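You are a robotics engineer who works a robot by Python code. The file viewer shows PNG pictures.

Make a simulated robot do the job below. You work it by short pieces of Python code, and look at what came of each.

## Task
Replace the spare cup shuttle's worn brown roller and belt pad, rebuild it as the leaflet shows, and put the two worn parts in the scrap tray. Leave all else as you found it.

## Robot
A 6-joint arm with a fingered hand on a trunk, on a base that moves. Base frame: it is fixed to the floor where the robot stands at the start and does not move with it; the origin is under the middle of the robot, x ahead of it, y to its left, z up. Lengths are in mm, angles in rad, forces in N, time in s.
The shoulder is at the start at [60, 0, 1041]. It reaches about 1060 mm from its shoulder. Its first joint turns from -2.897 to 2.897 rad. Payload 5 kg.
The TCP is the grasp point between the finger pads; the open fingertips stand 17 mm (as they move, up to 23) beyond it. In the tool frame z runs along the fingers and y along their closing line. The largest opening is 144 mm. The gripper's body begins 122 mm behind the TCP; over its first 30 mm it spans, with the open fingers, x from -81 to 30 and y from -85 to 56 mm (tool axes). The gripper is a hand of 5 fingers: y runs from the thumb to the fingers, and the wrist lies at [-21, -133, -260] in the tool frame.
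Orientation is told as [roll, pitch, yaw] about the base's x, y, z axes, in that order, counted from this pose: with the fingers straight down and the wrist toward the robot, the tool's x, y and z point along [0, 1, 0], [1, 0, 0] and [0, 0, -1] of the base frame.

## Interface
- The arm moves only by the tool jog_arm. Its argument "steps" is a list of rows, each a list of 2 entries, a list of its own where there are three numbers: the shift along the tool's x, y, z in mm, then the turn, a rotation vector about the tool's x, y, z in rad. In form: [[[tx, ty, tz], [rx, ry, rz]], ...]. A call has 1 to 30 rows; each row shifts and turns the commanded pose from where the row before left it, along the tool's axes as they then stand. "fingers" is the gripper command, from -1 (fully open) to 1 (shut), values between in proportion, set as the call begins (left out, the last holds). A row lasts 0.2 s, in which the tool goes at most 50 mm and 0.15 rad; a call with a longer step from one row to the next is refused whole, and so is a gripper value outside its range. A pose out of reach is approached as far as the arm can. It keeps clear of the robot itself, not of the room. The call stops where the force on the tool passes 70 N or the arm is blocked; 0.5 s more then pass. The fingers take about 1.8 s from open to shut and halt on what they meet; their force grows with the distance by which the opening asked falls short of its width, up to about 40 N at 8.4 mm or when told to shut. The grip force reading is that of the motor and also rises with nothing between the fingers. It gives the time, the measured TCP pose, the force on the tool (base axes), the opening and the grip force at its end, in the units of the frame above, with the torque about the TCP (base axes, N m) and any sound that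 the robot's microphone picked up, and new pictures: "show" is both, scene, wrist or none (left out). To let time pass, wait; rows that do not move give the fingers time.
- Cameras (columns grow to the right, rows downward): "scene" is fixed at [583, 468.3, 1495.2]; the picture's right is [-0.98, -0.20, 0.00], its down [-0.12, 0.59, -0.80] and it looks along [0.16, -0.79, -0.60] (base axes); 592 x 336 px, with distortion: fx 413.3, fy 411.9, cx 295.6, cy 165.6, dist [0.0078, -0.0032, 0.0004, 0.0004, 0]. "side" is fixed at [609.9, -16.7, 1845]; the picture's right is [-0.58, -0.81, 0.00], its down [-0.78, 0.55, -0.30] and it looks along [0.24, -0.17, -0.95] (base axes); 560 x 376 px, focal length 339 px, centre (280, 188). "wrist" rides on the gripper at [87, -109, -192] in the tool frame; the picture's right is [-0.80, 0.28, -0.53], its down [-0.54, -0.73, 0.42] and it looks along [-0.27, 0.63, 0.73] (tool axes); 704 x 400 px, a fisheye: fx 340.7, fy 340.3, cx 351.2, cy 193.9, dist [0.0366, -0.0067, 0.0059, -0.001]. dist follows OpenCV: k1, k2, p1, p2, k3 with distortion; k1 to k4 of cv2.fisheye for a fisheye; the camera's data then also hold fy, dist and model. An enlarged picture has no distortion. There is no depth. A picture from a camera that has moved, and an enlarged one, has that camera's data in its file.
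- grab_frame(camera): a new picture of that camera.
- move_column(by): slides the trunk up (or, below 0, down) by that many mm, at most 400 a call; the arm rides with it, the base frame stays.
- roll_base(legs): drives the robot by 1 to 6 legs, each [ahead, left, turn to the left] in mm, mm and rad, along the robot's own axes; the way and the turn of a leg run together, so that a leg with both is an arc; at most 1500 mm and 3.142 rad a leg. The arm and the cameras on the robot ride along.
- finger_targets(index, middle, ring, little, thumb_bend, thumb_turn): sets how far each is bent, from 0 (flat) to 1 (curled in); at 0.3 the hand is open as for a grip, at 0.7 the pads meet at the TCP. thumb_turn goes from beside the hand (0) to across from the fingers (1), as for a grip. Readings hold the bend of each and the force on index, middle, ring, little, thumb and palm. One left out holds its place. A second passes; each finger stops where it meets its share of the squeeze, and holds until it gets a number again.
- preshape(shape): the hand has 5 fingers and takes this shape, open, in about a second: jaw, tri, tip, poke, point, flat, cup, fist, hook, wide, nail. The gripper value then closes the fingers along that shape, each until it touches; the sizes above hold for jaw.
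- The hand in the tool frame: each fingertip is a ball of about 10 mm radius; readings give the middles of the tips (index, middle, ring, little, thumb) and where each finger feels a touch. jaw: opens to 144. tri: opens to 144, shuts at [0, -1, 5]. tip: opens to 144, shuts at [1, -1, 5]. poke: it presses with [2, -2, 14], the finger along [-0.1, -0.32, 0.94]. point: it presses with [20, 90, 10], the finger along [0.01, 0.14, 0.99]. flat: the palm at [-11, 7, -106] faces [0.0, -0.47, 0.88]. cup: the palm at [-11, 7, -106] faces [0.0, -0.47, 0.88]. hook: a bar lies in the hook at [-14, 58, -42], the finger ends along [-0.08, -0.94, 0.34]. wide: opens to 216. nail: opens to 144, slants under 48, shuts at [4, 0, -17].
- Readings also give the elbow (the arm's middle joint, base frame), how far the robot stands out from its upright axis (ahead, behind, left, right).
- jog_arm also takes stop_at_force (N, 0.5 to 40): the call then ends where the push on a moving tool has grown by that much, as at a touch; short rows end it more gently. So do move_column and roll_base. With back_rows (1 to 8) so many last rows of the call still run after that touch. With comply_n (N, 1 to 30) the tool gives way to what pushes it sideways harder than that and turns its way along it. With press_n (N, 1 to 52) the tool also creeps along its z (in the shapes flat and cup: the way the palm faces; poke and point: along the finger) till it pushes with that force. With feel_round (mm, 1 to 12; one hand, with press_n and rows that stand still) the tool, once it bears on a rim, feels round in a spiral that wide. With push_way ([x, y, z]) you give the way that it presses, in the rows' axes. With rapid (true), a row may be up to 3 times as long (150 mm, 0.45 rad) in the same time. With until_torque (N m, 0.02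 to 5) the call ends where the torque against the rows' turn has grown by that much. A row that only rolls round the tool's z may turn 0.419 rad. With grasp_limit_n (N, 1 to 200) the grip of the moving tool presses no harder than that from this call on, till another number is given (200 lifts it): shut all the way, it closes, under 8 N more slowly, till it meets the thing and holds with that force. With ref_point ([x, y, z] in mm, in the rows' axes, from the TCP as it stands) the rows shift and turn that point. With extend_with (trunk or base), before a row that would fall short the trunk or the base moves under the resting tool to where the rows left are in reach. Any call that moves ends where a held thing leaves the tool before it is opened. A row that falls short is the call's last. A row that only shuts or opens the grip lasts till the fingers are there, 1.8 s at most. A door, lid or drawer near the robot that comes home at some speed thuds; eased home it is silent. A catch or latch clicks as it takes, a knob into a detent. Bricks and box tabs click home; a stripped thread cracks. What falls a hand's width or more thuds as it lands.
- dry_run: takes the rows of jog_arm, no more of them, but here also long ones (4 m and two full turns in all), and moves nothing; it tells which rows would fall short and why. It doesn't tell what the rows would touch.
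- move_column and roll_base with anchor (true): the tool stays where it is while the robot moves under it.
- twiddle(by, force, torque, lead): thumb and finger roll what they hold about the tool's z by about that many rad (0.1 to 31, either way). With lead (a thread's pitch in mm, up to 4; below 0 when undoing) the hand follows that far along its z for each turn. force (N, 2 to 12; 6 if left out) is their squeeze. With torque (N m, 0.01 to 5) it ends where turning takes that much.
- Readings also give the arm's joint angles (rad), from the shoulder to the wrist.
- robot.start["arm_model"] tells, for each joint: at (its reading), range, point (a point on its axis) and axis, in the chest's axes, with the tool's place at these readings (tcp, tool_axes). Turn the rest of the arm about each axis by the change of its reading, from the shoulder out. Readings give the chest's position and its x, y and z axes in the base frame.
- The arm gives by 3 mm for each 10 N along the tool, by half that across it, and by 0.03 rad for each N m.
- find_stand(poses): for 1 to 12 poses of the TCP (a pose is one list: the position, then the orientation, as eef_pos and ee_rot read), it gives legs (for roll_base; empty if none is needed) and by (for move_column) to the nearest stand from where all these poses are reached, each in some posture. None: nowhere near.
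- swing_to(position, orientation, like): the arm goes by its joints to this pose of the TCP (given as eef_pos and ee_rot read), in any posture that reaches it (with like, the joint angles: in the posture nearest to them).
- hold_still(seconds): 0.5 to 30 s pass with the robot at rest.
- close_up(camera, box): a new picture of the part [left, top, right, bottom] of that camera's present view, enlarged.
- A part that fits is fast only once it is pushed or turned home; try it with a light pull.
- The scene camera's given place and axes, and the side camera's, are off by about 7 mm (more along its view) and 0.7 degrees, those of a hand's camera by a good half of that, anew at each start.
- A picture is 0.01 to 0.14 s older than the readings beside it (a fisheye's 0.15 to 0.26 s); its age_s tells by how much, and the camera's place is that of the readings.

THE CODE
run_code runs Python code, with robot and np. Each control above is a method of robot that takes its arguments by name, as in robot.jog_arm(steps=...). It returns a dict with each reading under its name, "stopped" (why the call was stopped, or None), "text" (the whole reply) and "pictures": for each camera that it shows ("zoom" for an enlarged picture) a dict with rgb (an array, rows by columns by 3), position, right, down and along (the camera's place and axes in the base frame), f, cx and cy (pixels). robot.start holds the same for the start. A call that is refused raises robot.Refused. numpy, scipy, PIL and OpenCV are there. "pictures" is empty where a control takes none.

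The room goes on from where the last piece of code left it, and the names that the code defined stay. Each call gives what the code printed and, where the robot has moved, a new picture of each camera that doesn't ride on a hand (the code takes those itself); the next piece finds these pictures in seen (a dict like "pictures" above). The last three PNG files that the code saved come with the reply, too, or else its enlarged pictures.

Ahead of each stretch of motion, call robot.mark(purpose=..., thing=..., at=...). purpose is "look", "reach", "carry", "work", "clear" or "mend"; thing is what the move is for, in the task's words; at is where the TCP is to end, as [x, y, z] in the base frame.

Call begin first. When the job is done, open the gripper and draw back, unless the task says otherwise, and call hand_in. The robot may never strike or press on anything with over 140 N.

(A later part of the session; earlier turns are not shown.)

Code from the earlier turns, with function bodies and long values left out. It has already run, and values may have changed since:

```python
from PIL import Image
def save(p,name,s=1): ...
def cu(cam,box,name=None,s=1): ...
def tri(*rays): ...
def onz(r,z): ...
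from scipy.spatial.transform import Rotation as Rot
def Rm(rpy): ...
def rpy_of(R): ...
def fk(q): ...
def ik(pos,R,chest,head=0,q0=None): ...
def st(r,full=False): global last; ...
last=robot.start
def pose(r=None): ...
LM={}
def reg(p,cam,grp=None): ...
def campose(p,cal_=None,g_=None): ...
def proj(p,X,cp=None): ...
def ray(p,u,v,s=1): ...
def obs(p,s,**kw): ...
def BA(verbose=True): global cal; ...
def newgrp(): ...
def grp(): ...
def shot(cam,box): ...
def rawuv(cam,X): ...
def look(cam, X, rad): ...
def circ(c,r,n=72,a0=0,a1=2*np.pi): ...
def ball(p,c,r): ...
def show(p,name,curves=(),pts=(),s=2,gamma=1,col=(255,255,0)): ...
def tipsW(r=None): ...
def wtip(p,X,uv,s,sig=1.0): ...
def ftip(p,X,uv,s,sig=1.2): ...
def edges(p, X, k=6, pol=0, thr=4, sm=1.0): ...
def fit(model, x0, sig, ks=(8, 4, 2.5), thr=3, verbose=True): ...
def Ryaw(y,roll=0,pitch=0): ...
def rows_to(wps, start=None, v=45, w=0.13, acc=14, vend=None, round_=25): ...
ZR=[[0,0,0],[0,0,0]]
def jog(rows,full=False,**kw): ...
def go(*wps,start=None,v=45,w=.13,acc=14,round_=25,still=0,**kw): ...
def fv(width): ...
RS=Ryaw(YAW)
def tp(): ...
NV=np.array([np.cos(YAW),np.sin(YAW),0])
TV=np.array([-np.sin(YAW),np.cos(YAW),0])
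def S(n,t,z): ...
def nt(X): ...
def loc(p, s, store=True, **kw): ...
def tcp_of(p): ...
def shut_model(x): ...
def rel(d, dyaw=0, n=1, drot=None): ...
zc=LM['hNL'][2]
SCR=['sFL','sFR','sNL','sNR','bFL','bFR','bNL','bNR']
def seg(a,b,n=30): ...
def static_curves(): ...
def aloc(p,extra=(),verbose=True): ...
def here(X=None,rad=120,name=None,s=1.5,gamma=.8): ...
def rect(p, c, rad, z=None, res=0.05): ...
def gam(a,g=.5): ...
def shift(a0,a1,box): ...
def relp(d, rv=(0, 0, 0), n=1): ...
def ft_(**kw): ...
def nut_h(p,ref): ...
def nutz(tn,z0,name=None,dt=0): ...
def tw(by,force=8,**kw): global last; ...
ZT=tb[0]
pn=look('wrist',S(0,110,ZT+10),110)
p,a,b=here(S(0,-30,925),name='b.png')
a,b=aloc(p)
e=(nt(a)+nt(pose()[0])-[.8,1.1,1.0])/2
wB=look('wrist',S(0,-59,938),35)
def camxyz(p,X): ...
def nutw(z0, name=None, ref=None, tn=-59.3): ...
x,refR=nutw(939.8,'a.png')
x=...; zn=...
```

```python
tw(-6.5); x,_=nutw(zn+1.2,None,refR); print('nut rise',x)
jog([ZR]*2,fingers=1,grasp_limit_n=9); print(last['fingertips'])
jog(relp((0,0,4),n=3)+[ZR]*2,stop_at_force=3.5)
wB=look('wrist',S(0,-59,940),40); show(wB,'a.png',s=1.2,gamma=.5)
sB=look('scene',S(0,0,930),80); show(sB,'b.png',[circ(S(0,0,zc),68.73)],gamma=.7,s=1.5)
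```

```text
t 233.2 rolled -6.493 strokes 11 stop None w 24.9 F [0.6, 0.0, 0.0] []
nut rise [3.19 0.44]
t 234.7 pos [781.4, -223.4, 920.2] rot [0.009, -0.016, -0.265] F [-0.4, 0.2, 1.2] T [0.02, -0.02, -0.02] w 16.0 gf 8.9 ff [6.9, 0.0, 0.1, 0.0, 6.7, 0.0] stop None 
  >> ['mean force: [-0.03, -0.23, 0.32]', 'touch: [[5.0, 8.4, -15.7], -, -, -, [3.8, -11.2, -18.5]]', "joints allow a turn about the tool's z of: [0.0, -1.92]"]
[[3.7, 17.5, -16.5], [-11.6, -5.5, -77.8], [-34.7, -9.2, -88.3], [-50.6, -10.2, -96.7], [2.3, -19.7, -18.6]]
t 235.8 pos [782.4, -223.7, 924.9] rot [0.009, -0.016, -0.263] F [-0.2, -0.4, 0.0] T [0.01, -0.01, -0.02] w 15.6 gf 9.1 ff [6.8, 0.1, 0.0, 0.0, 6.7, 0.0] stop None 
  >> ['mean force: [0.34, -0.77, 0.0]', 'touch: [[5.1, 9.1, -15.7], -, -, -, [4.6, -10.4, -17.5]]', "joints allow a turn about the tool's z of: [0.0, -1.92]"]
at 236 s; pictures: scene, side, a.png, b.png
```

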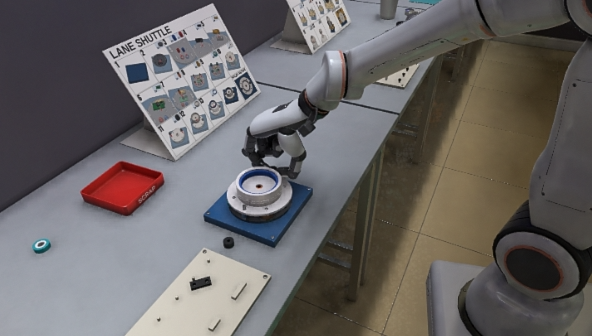

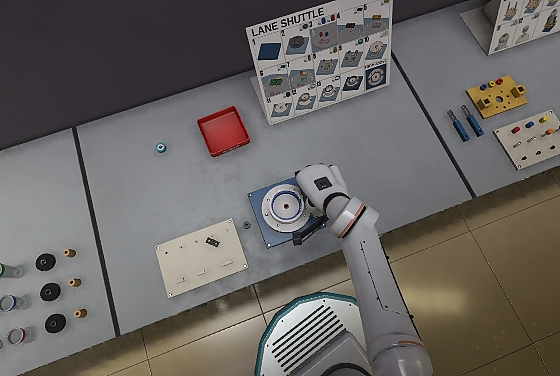

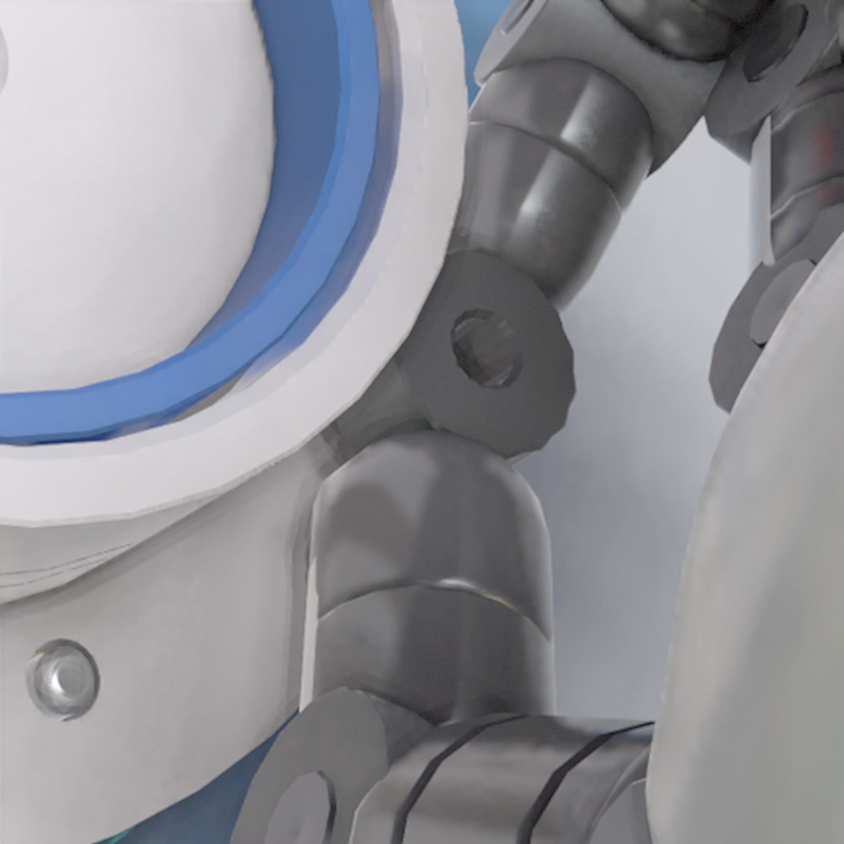

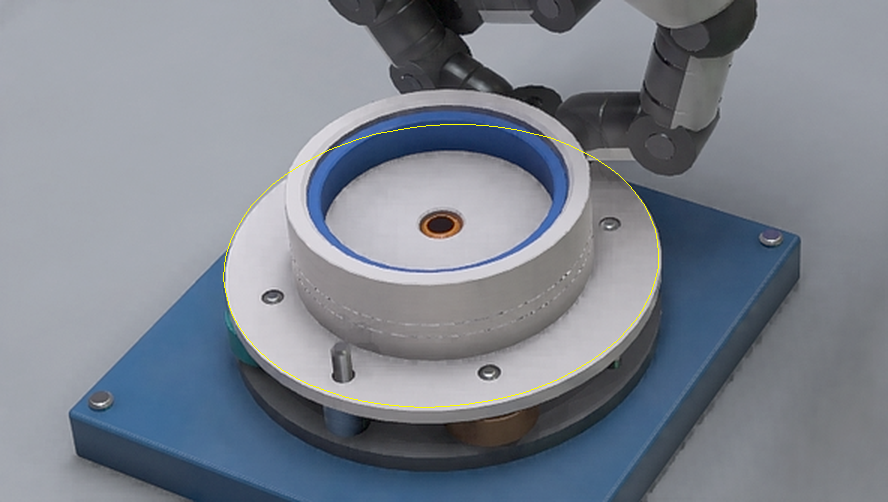

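```python
robot.mark(purpose='carry',thing='right nut, to the table',at=S(1,-126,ZT-5).round(1).tolist())
jog(relp((0,0,7),n=2),stop_at_force=5)
if last['stopped'] is None:
    t,R=pose()
    go((t+[0,0,8],R),(S(1,-126,942),R),(S(1,-126,ZT+2),R),v=30,acc=10,round_=15)
    jog(relp((0,0,-10),n=6),stop_at_force=2.5)
    nutRset=pose()
    robot.mark(purpose='clear',thing='right nut',at=S(1,-126,930).round(1).tolist())
    jog([ZR],fingers=fv(28))
    robot.mark(purpose='reach',thing='cup nest, as the handle of the cover',at=S(0,0,948).round(1).tolist())
    go((S(1,-126,990),RS),(S(0,0,1000),RS),v=45,round_=45)
    st(robot.preshape(shape='tri')); newgrp()
    p,a,b=here(S(0,0,925),name='a.png'); print(last['fingertips'],nt(pose()[0]))
```

```text
t 236.6 pos [781.4, -222.4, 932.5] rot [0.009, -0.016, -0.265] F [-0.5, 1.1, 0.6] T [0.02, 0.01, 0.01] w 15.5 gf 9.0 ff [6.7, 0.0, 0.0, 0.0, 6.8, 0.0] stop None 
  >> ['touch: [[5.1, 8.8, -15.6], -, -, -, [4.9, -11.0, -17.9]]', "joints allow a turn about the tool's z of: [0.0, -1.92]"]
t 238.4 pos [764.6, -285.2, 883.2] rot [0.009, -0.014, -0.263] F [0.7, -0.3, 0.2] T [0.03, -0.01, 0.05] w 15.5 gf 9.6 ff [6.8, 0.0, 0.0, 0.0, 6.8, 0.0] stop None 
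  >> ['touch: [[5.1, 9.6, -16.0], -, -, -, [5.1, -11.1, -17.4]]', "joints allow a turn about the tool's z of: [0.0, -1.745]"]
t 240.0 pos [764.7, -285.4, 873.5] rot [0.009, -0.016, -0.263] F [-0.3, 0.5, 2.6] T [0.03, -0.02, -0.01] w 15.6 gf 8.9 ff [8.3, 0.0, 0.0, 0.0, 7.1, 0.0] stop None 
  >> ['touch: [[6.0, 8.8, -14.5], -, -, -, [4.7, -11.3, -18.2]]', "joints allow a turn about the tool's z of: [0.0, -1.745]"]
t 241.5 pos [764.5, -285.5, 873.7] rot [0.009, -0.018, -0.262] F [-0.3, 0.7, 2.6] T [0.03, -0.04, 0.02] w 31.9 gf 0.1 ff [1.7, 0.0, 0.0, 0.1, 0.0, 0.0] stop None 
  >> ['mean force: [-0.35, 0.54, 1.27]', 'touch: [[8.5, 20.4, -5.2], -, -, -, -]', "joints allow a turn about the tool's z of: [0.0, -1.745]"]
t 243.6 pos [796.5, -161.3, 999.8] rot [-0.004, -0.007, -0.265] F [0.3, 0.7, 0.1] T [-0.01, -0.03, -0.02] w 29.6 gf 0.0 ff [0.1, 0.0, 0.0, 0.0, 0.0, 0.0] stop None 
  >> ["joints allow a turn about the tool's z of: [0.0, 0.0]"]
t 244.5 pos [798.0, -160.4, 1000.7] rot [-0.002, -0.003, -0.264] F [-1.1, 0.5, 0.1] T [-0.04, 0.03, -0.01] w 133.9 gf 0.0 ff [0.1, 0.1, 0.0, 0.0, 0.0, 0.1] stop None 
aloc [-1.54 -0.38 -0.07 -1.5  -0.16  0.12] n 207 med 0.40 TCP [ -0.17   0.35 999.3 ] [-4.4  -2.55 -4.69]
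[[11.0, 79.3, 6.3], [-13.9, 74.6, 5.5], [-34.9, -9.9, -78.9], [-51.1, -12.2, -88.2], [1.1, -81.4, 2.5]] [   1.64    1.52 1000.7 ]
at 245 s; pictures: scene, side, a.png
```

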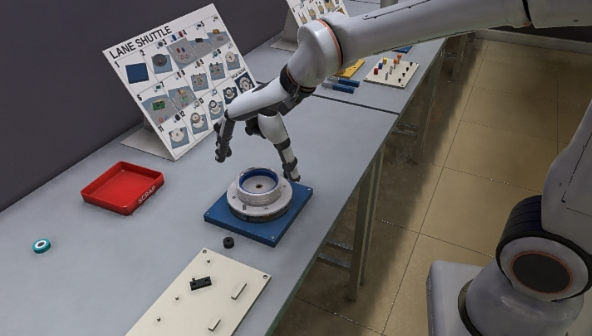

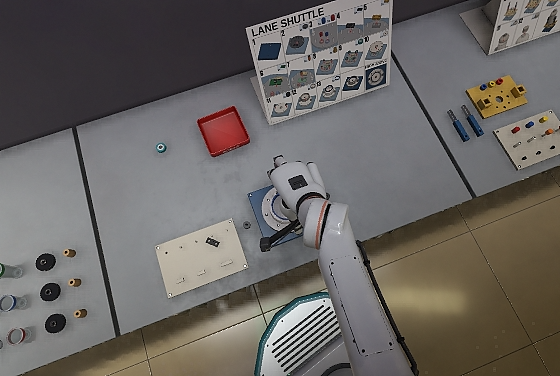

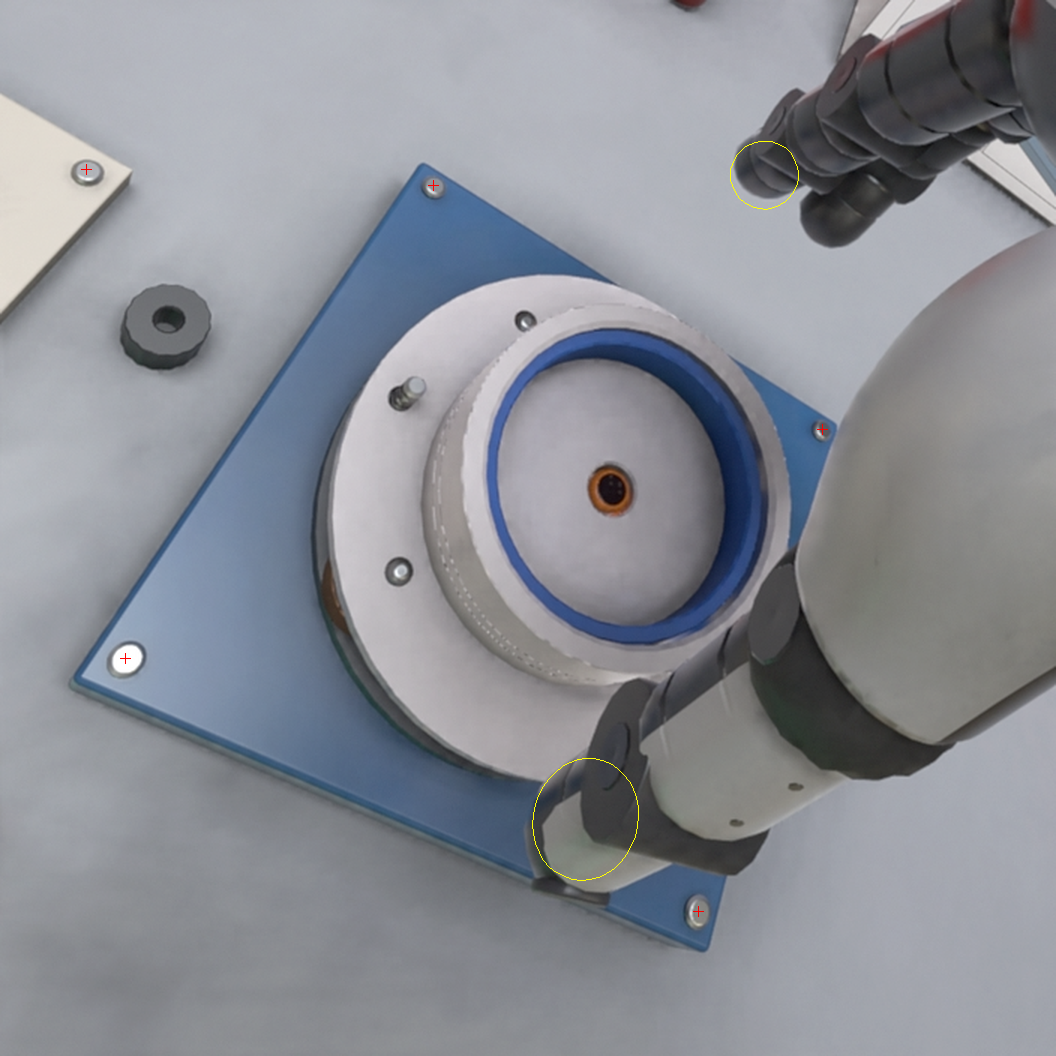

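```python
def cov_model(x,pics):
    Rr=Rot.from_rotvec(x[3:]).as_matrix(); c=x[:3]; f=lambda X:(X@Rr.T+c); M=[]
    hs=[n*NV+t_*TV for n,t_ in((-38.9,38.9),(38.9,38.9),(0,59.3))]
    for p in pics:
        if p['cam']=='wrist': M+=[(p,f(circ([0,0,0],68.73,120,.6,3.6))),(p,f(circ([0,0,31.2],47.14,120,.6,3.0)))]
        else: M+=[(p,f(circ([0,0,0],68.73,120,0.2,3.0))),(p,f(circ([0,0,31.2],47.14,120)))]
        M+=[(p,f(circ(h,3.5,30))) for h in hs]
    return M
pa=look('scene',S(0,0,930),90)
x=fit(lambda x:cov_model(x,[p,pa]),[*S(0,0,zc),0,0,0],[1,1,.5,.003,.003,.02],ks=(5,3,2)); print(nt(x),x[3:]*1e3)
e=nt(x)-nt(a)
go((pose()[0]+e[0]*NV+e[1]*TV+[0,0,-50],None),v=22,acc=9,fingers=fv(114))
jog([ZR]*3,fingers=1,grasp_limit_n=25); print(last['fingertips'])
p,a,b=here(S(0,0,930)); covG=(a,b)
robot.mark(purpose='carry',thing='cover with the cup nest, to the table',at=S(0,-235,910).round(1).tolist())
jog(relp((-1,0,4),n=2)+relp((0,0,24),n=6),stop_at_force=9); print(last['fingertips'])
pa=look('scene',S(0,0,935),90); show(pa,'a.png',gamma=.6)
```

```text
fit [ 795.49 -160.67  927.36   -0.01   -0.      0.  ] n 615 med 0.24 sd [0.08 0.07 0.15 0.   0.   0.  ]
[ -0.72   0.62 927.36] [-9.82 -0.1   2.71]
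t 250.0 pos [795.3, -158.9, 948.1] rot [-0.002, -0.001, -0.264] F [-0.1, 0.5, -0.4] T [-0.03, 0.0, -0.01] w 115.7 gf 0.1 ff [0.0, 0.0, 0.0, 0.0, 0.0, 0.0] stop None 
  >> ["joints allow a turn about the tool's z of: [0.0, 0.0]"]
t 251.9 pos [795.5, -159.0, 948.2] rot [-0.002, -0.001, -0.264] F [0.7, 0.0, 0.4] T [0.02, 0.0, 0.04] w 85.9 gf 25.2 ff [11.4, 12.1, 0.1, 0.0, 24.0, 0.1] stop None 
  >> ['mean force: [0.57, -0.17, 0.23]', 'touch: [[9.5, 46.0, 6.2], [-11.8, 46.8, 6.4], -, -, [-0.4, -45.9, 3.5]]', "joints allow a turn about the tool's z of: [0.0, 0.0]"]
[[13.4, 52.5, 6.9], [-13.3, 54.0, 4.7], [-36.1, -9.7, -86.5], [-50.9, -11.1, -94.8], [0.0, -54.9, 3.7]]
aloc [-0.75 -0.34 -0.32 -0.13  0.1  -0.4 ] n 167 med 0.46 TCP [ -1.92   0.15 948.01] [-1.9  -0.55 -2.83]
t 253.8 pos [795.4, -158.9, 976.9] rot [-0.002, -0.001, -0.264] F [0.4, -0.6, -2.1] T [0.0, -0.01, 0.0] w 85.9 gf 24.8 ff [11.6, 11.9, 0.0, 0.0, 24.2, 0.0] stop None 
  >> ['touch: [[10.6, 46.2, 6.5], [-11.0, 46.8, 4.5], -, -, [0.2, -46.0, 4.5]]', "joints allow a turn about the tool's z of: [0.0, 0.0]"]
[[13.4, 52.5, 6.9], [-11.8, 53.3, 5.1], [-34.5, -7.3, -92.6], [-52.4, -7.3, -99.9], [0.0, -54.9, 3.7]]
at 254 s; pictures: scene, side, a.png
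```

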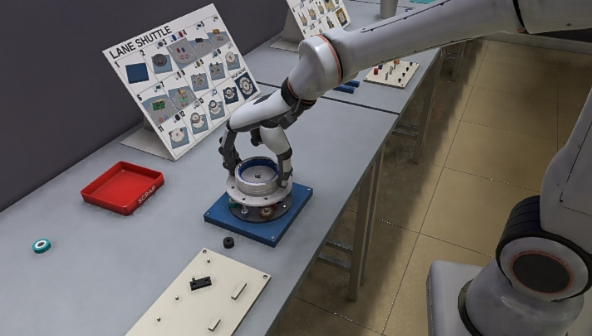

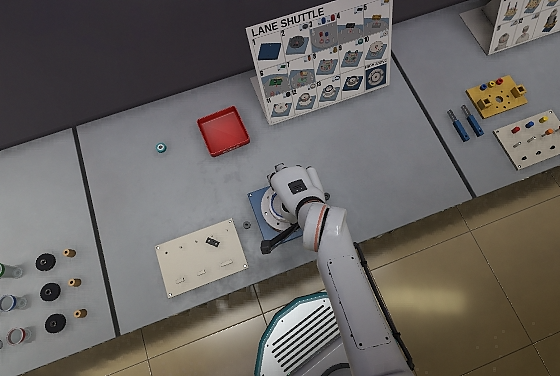

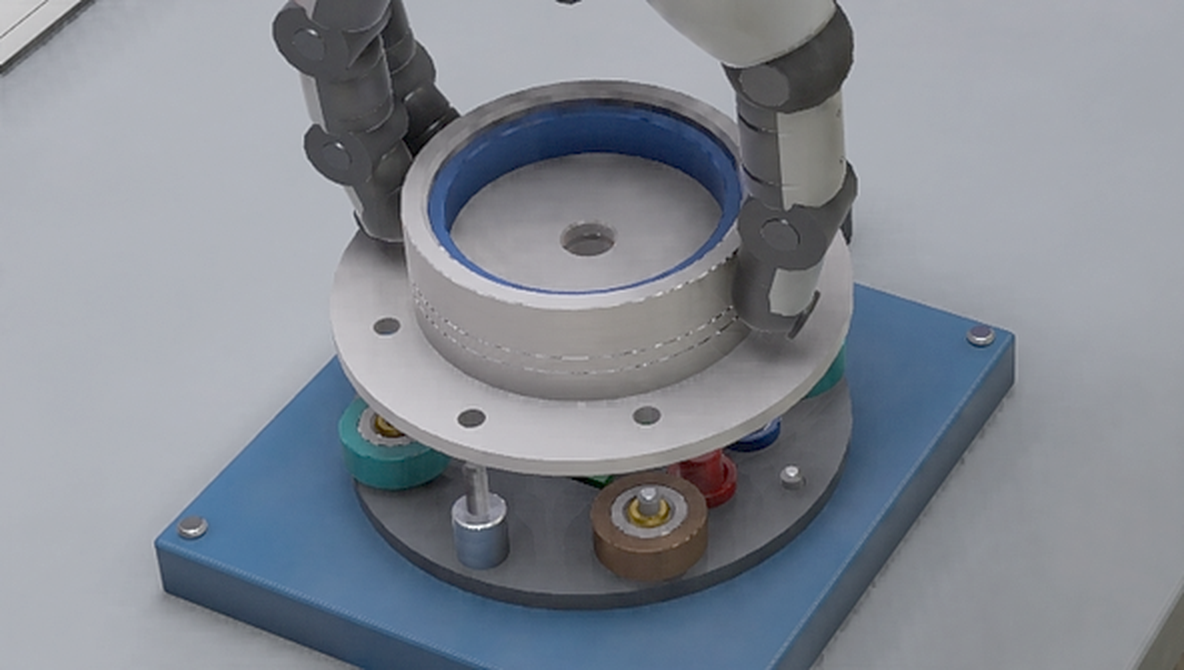

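```python
t,R=pose()
go((t+[0,0,12],R),(S(0,-240,985),R),(S(0,-240,ZT+32),R),v=45,acc=12,round_=30)
jog(relp((0,0,-14),n=7),stop_at_force=5)
covSet=pose()
pa=look('scene',S(0,-240,ZT+15),90); show(pa,'a.png',gamma=.7,s=1.5)
ps=look('side',S(0,0,915),80); show(ps,'b.png',gamma=.7)
pc=look('scene',S(0,0,915),75); show(pc,'c.png',gamma=.6)
```

```text
t 256.9 pos [735.6, -393.7, 912.0] rot [-0.002, -0.001, -0.264] F [-0.5, 0.3, -3.1] T [-0.01, 0.0, 0.01] w 85.8 gf 24.7 ff [11.7, 11.8, 0.0, 0.0, 23.8, 0.0] stop None 
  >> ['touch: [[10.9, 45.3, 5.9], [-11.2, 46.8, 5.3], -, -, [-1.1, -46.4, 4.1]]', "joints allow a turn about the tool's z of: [0.175, -1.571]"]
t 258.6 pos [733.7, -394.2, 908.1] rot [-0.002, -0.001, -0.264] F [-0.7, -0.5, 0.0] T [0.05, -0.02, -0.02] w 85.8 gf 25.3 ff [11.8, 12.0, 0.1, 0.1, 24.0, 0.0] stop stopped in row 6: the force on the tool changed by as much as was asked; the commanded pose now lies on the row's line, as far along as the tool got 
  >> ['touch: [[10.9, 45.4, 6.3], [-11.1, 46.2, 5.0], -, -, [0.0, -45.7, 3.7]]', "joints allow a turn about the tool's z of: [0.175, -1.571]"]
at 259 s; pictures: scene, side, a.png, b.png, c.png
```

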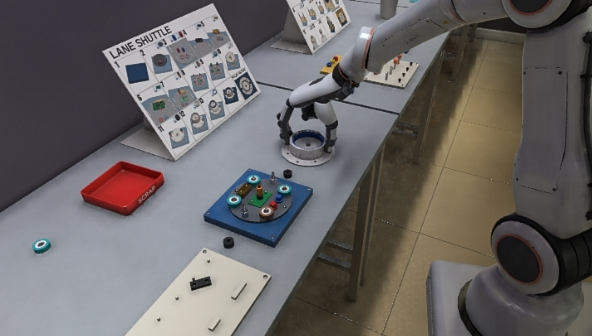

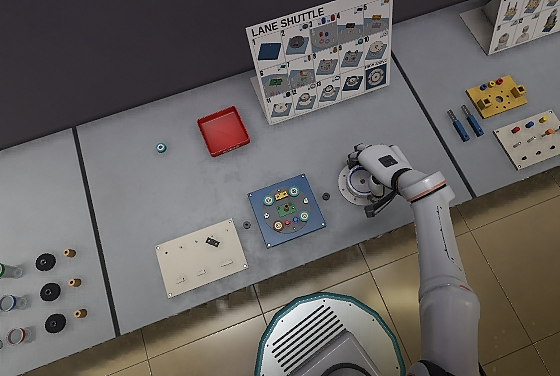

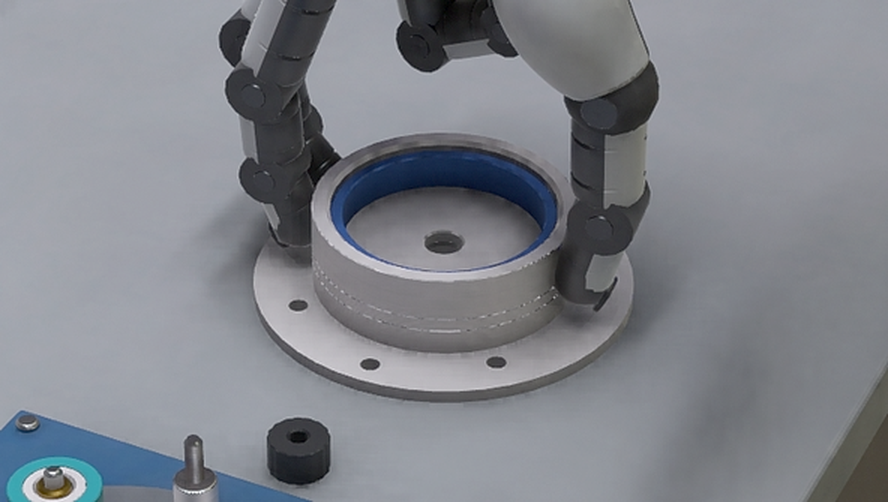

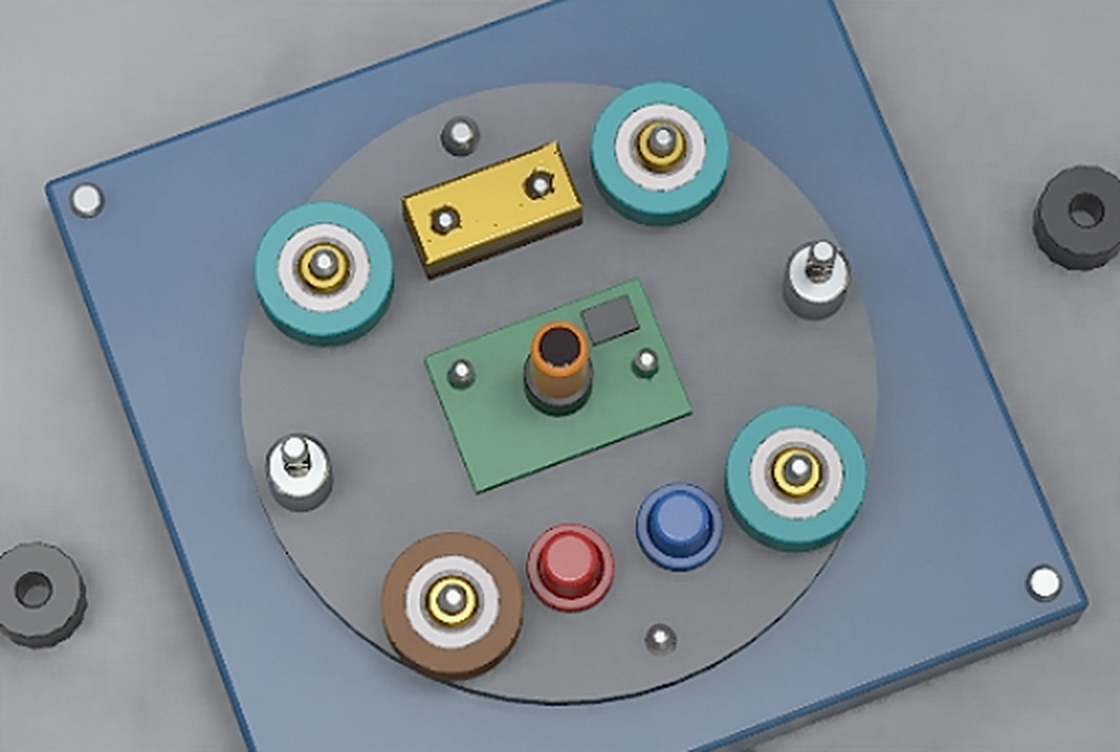

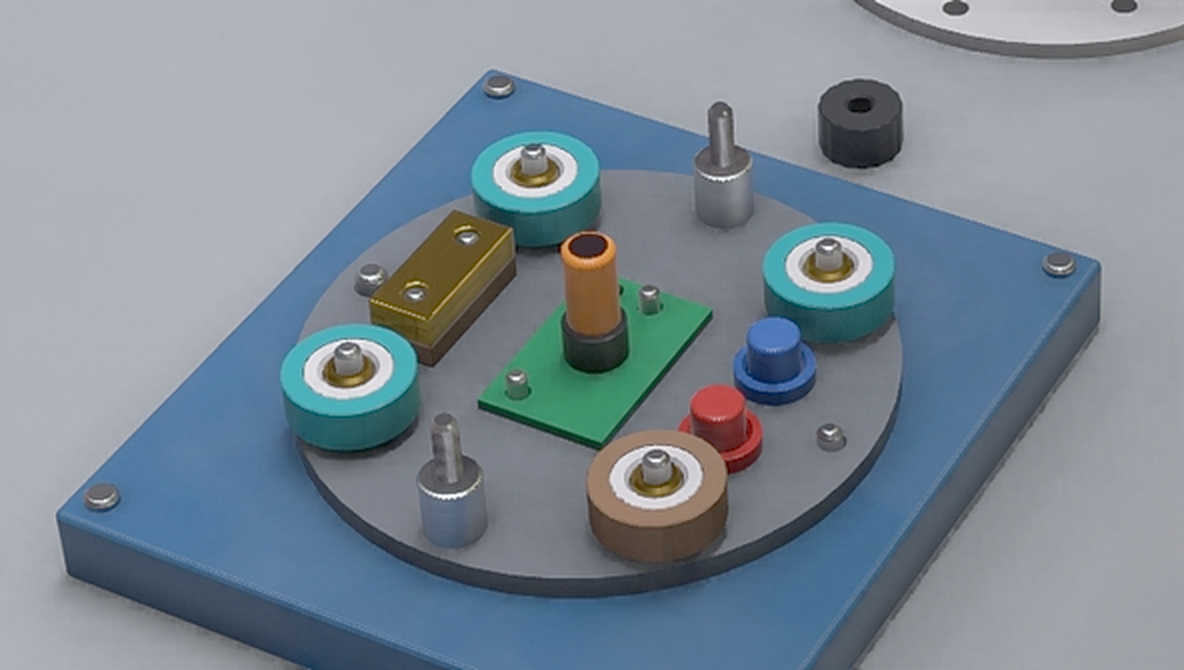

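```python
pts={'pinNL':((453,597),(655,458)),'pinFL':((324,261),(347,349)),'pinFR':((664,137),(534,150)),'pinNR':((800,466),(828,245)),
'cpinL':((445,219),(415,291)),'cpinR':((540,184),(467,236)),'locF':((460,133),(370,272)),'locN':((660,636),(830,431)),
'studL':((294,446),(445,420)),'studR':((822,251),(720,108)),'sensor':((559,346),(589,246)),'pcbpinL':((461,370),(516,377)),'pcbpinR':((646,359),(650,292)),
'clampFL':((402,199),(370,298)),'clampFR':((557,141),(456,210)),'clampNR':((582,205),(514,229)),'clampNL':((426,264),(431,320)),
'pcbFL':((425,357),(478,403)),'pcbNL':((477,491),(602,441)),'pcbNR':((692,411),(713,307)),'red':((569,563),(718,404)),'padNLbottom':((430,279),(434,366)),'nutR':((1086,209),(860,104))}
for n,(u,v) in pts.items():
    X,e=tri(ray(ps,*u,2),ray(pc,*v,2)); print(n,nt(X),e)
pw=look('wrist',S(0,0,915),90); show(pw,'a.png',s=1.5,gamma=.7)
ro=fit(lambda x:[(p,circ(S(*x[:3]),x[3],80)) for p in (ps,pc)],[-39,39,921,15],[1,1,2,1],ks=(6,3,2))
ro2=fit(lambda x:[(p,circ(S(*x[:3]),x[3],80)) for p in (ps,pc)],[39,39,921,15],[1,1,2,1],ks=(6,3,2))
ch=fit(lambda x:[(p,circ(S(*x[:3]),x[3],120)) for p in (ps,pc)],[0,0,906,68.7],[1,1,2,1],ks=(6,3,2))
rb=fit(lambda x:[(pc,circ(S(ro[0],ro[1],x[0]),ro[3],40,.6,2.8))],[911],[2],ks=(6,3,2))
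show(pc,'b.png',[circ(S(*ro[:3]),ro[3]),circ(S(*ro2[:3]),ro2[3]),circ(S(*ch[:3]),ch[3]),circ(S(ro[0],ro[1],rb[0]),ro[3],40,.6,2.8)],gamma=.6)
```

```text
pinNL [-39.27  38.92 925.66] [0.2 0.2]
pinFL [ 38.51  39.06 925.94] [0.1 0.1]
pinFR [ 38.41 -39.01 926.08] [0. 0.]
pinNR [-39.13 -39.29 925.9 ] [0.1 0.1]
cpinL [ 39.41  11.13 920.91] [0.1 0.1]
cpinR [ 39.56 -10.88 920.55] [0. 0.]
locF [ 59.52   0.3  910.68] [0.2 0.2]
locN [-59.85  -0.19 909.74] [0. 0.]
studL [ -0.25  59.2  937.28] [0.2 0.2]
studR [ -0.19 -59.36 937.7 ] [0.1 0.1]
sensor [ -0.59   0.24 940.87] [0.2 0.2]
pcbpinL [  8.51  19.13 913.78] [0. 0.]
pcbpinR [ -3.53 -18.96 913.99] [0.1 0.1]
clampFL [ 46.72  18.27 921.53] [0. 0.]
clampFR [ 47.21 -17.9  920.32] [0.2 0.2]
clampNR [ 31.63 -17.81 920.48] [0.3 0.3]
clampNL [ 30.99  18.34 921.23] [0.3 0.3]
pcbFL [ 15.34  24.92 907.98] [0. 0.]
pcbNL [-16.75  24.99 909.82] [0. 0.]
pcbNR [-16.86 -24.4  910.4 ] [0. 0.]
red [-40.07  13.26 920.56] [0.3 0.3]
padNLbottom [ 31.65  17.66 906.71] [0. 0.]
nutR [  -1.62 -125.08  893.71] [0.1 0.1]
fit [-39.18  39.23 920.47  14.91] n 160 med 0.02 sd [0.11 0.12 0.2  0.06]
fit [ 38.62  39.33 920.42  14.76] n 160 med 0.25 sd [0.12 0.12 0.21 0.06]
fit [ -0.26  -0.04 906.64  68.8 ] n 217 med 0.24 sd [0.11 0.11 0.2  0.06]
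fit [907.05] n 23 med 0.34 sd [0.36]
at 259 s; pictures: a.png, b.png
```

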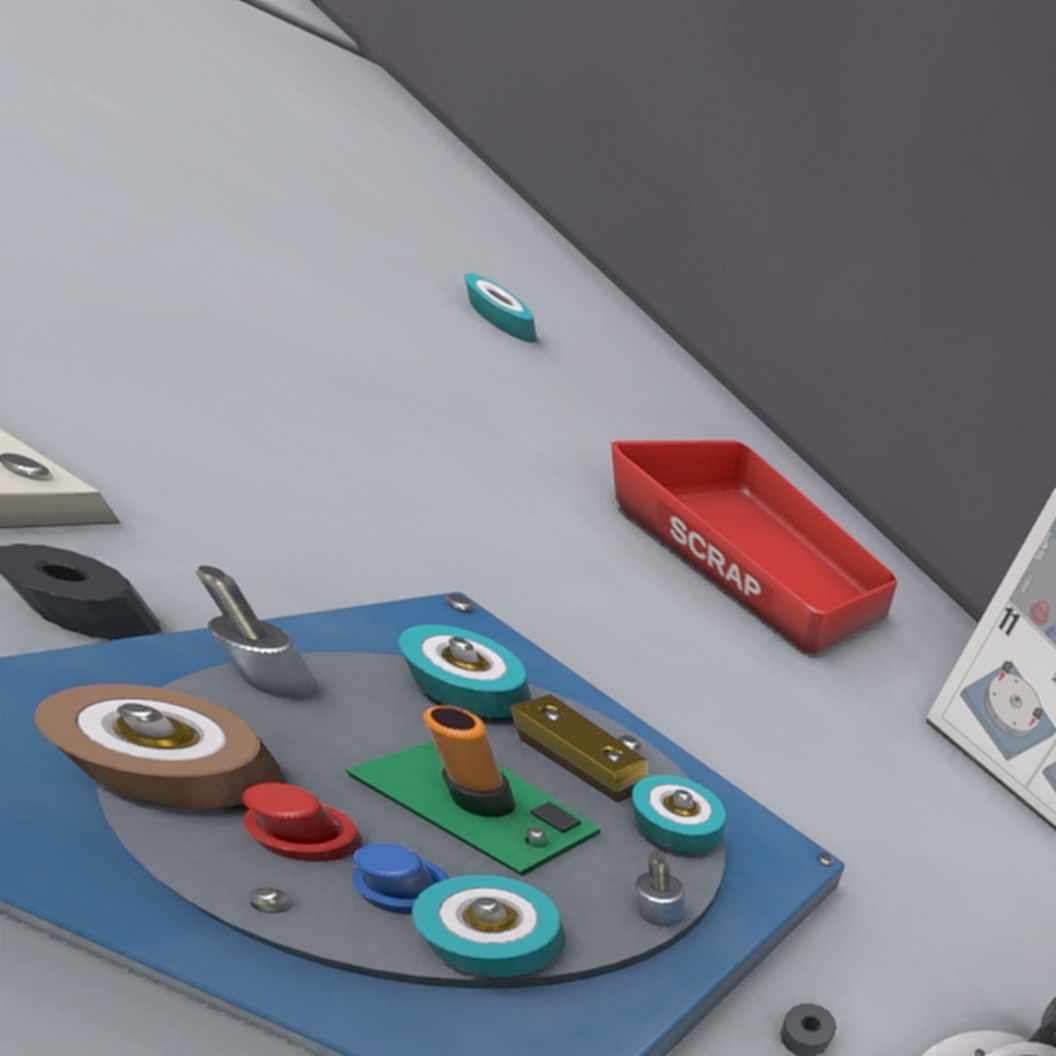

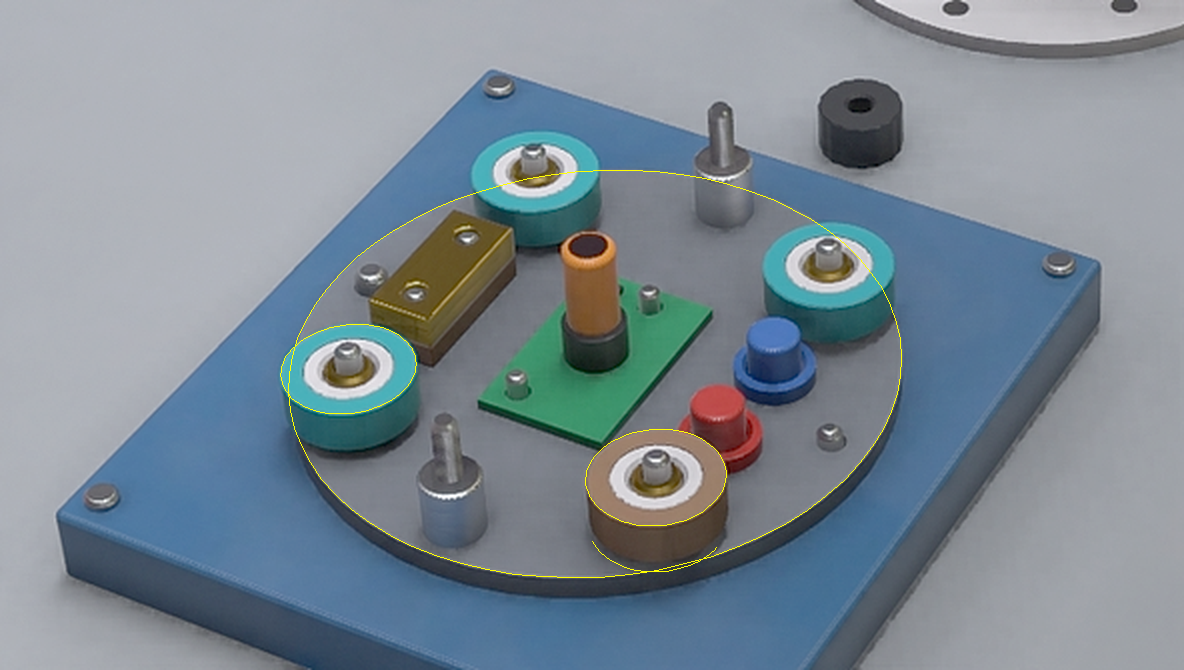

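```python
RN=Rot.from_rotvec(-.02*TV).as_matrix()@RS
PIN=np.array([3.7,-1.3,-17.2])          # middle between the tips in the nail pinch, tool frame
def tcp_for(X,R): return np.array(X)-R@PIN
robot.mark(purpose='clear',thing='cover with the cup nest',at=S(0,-240,960).round(1).tolist())
jog([ZR],fingers=fv(112))
robot.mark(purpose='reach',thing='sensor, to lift its board out of the way',at=tcp_for(S(0,0,934),RN).round(1).tolist())
t,R=pose()
go((t+[0,0,85],R),(S(1,-4,990),RN),v=45,round_=40)
st(robot.preshape(shape='nail')); newgrp()
RC=[(38.7,39.1),(38.7,-39.1),(-39.1,-39.2)]
XC=[circ(S(-.2,0,906.6),68.8,80,1.3,3.6)]+[circ(S(a_,b_,920.45),14.85,30) for a_,b_ in RC]
p,a,b=here(S(0,10,915),rad=115,name='a.png',s=2); print(nt(pose()[0]))
```

```text
t 260.1 pos [733.6, -394.4, 908.3] rot [-0.002, -0.003, -0.264] F [0.2, 0.9, -0.3] T [0.02, 0.01, -0.01] w 113.3 gf 0.0 ff [0.0, 0.1, 0.0, 0.0, 0.1, 0.0] stop None 
  >> ['mean force: [0.1, 0.2, -0.06]', "joints allow a turn about the tool's z of: [0.175, -1.571]"]
t 263.1 pos [797.0, -164.3, 987.8] rot [-0.001, -0.014, -0.263] F [0.5, -0.2, -0.5] T [-0.01, 0.04, 0.01] w 113.4 gf 0.0 ff [0.0, 0.1, 0.1, 0.1, 0.0, 0.1] stop None 
  >> ["joints allow a turn about the tool's z of: [0.0, 0.0]"]
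t 264.0 pos [796.9, -164.2, 987.8] rot [-0.001, -0.014, -0.263] F [-0.3, 0.3, 0.7] T [0.01, -0.01, 0.01] w 143.8 gf 0.0 ff [0.0, 0.1, 0.0, 0.0, 0.0, 0.0] stop None 
aloc [-0.99  0.35  0.11 -2.13 -0.31  0.14] n 349 med 0.30 TCP [  0.4   -3.57 988.27] [ -4.36 -12.47  -3.23]
[  1.56  -2.43 987.8 ]
at 264 s; pictures: scene, side, a.png
```

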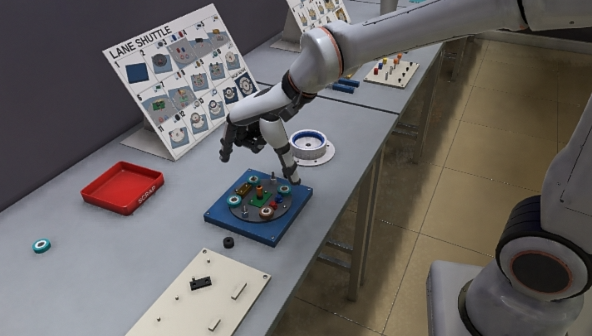

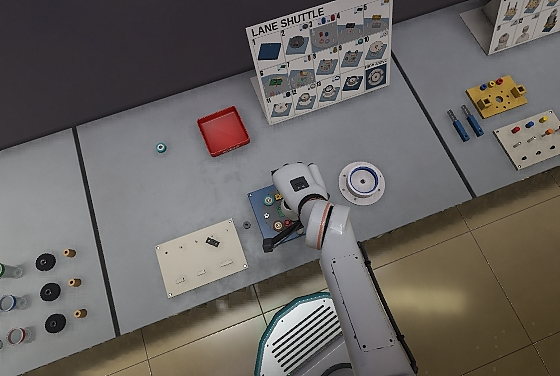

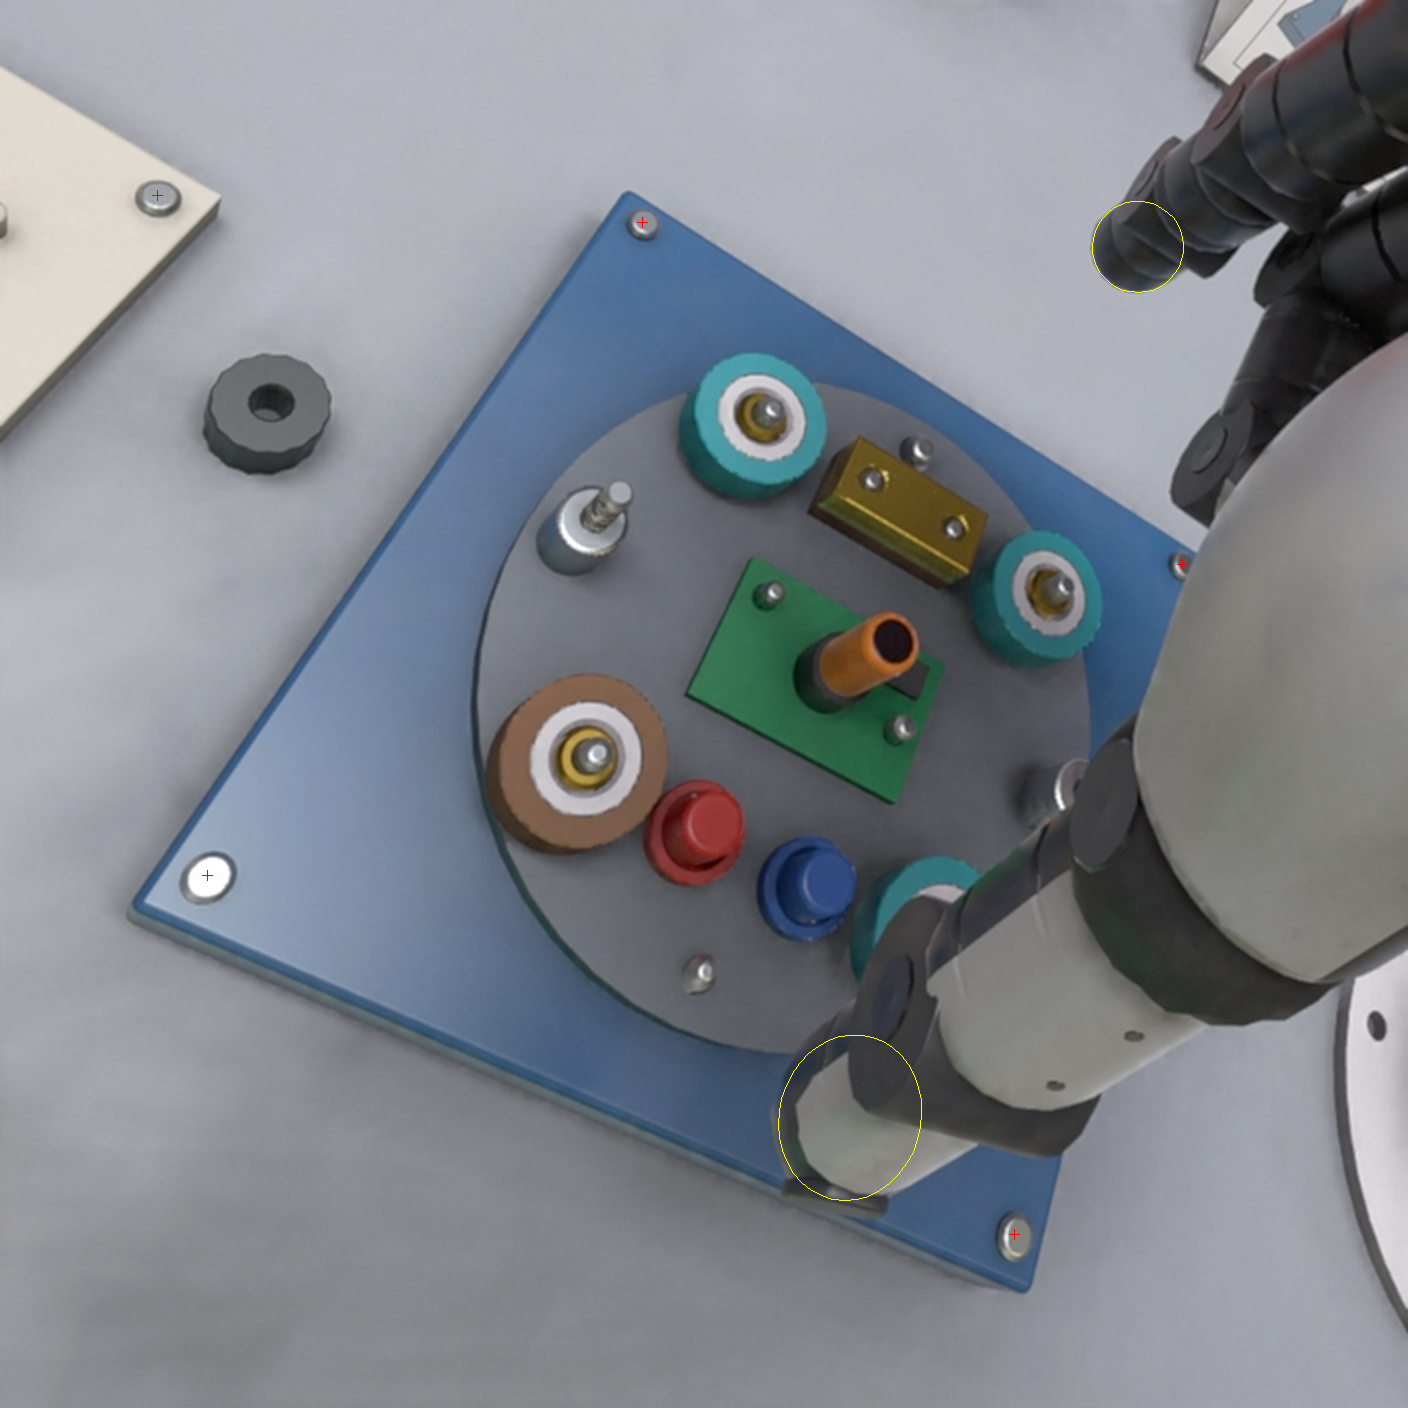

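```python
REF0=p
d1=look('wrist',S(39,0,915),35); d2=look('wrist',S(0,0,915),35); d3=look('wrist',S(-39,39,915),25)
Image.fromarray(np.hstack([gam(np.asarray(q['rgb']),.7) for q in (d1,d2)])).save('c.png')
def fused(a): return (nt(a)*[1.5,1.5,.8]+(nt(pose()[0])-[1.1,1.1,.3])*[.5,.5,1.2])/2
def zrows(d,n):
    # a straight shift in n rows with eased ends
    w=np.sin(np.pi*(np.arange(n)+.5)/n)**.8; w/=w.sum(); return [relp(np.array(d,float)*k)[0] for k in w]
tg=nt(tcp_for(S(-.3,.1,935),pose()[1])); e=tg-fused(a); print(tg,e)
jog(relp((e[0],e[1],-24),n=7)+zrows((0,0,e[2]+24+6),5),fingers=fv(22)); print(last['fingertips'])
p,a,b=here(S(0,10,915),rad=115); e=tg-fused(a); print(e)
jog(relp(e,n=2),stop_at_force=4)
p,a,b=here(S(0,10,915),rad=115,name='a.png'); print(fused(a))
pc=look('scene',S(0,0,925),60); show(pc,'b.png',gamma=.6)
```

```text
[  1.23  -3.62 917.82] [  0.81  -0.06 -69.98]
t 266.9 pos [796.6, -166.3, 924.3] rot [-0.001, -0.014, -0.263] F [0.1, 0.8, 0.7] T [-0.02, 0.01, -0.02] w 21.2 gf 0.1 ff [0.1, 0.0, 0.1, 0.0, 0.0, 0.0] stop None 
  >> ["joints allow a turn about the tool's z of: [0.0, 0.0]"]
[[3.4, 20.9, -16.6], [-11.7, -6.2, -67.5], [-34.9, -10.2, -79.1], [-52.0, -12.4, -88.4], [2.4, -22.3, -18.3]]
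aloc [-0.87 -0.73 -0.41 -0.25  0.06 -0.79] n 295 med 0.21 TCP [  1.53  -4.85 924.04] [ -1.16 -10.34  -2.56]
[-0.1   1.42 -6.19]
t 267.7 pos [798.5, -163.9, 918.2] rot [-0.002, -0.012, -0.261] F [0.2, 0.4, 0.5] T [0.0, 0.0, 0.01] w 20.7 gf 0.0 ff [0.0, 0.0, 0.1, 0.0, 0.1, 0.0] stop None 
  >> ["joints allow a turn about the tool's z of: [0.0, 0.0]"]
aloc [-2.11 -1.25  0.48 -0.5   0.24 -0.27] n 282 med 0.19 TCP [  0.82  -3.33 918.5 ] [  0.67 -10.74  -1.93]
[  1.1   -3.2  918.14]
at 268 s; pictures: scene, side, c.png, a.png, b.png
```

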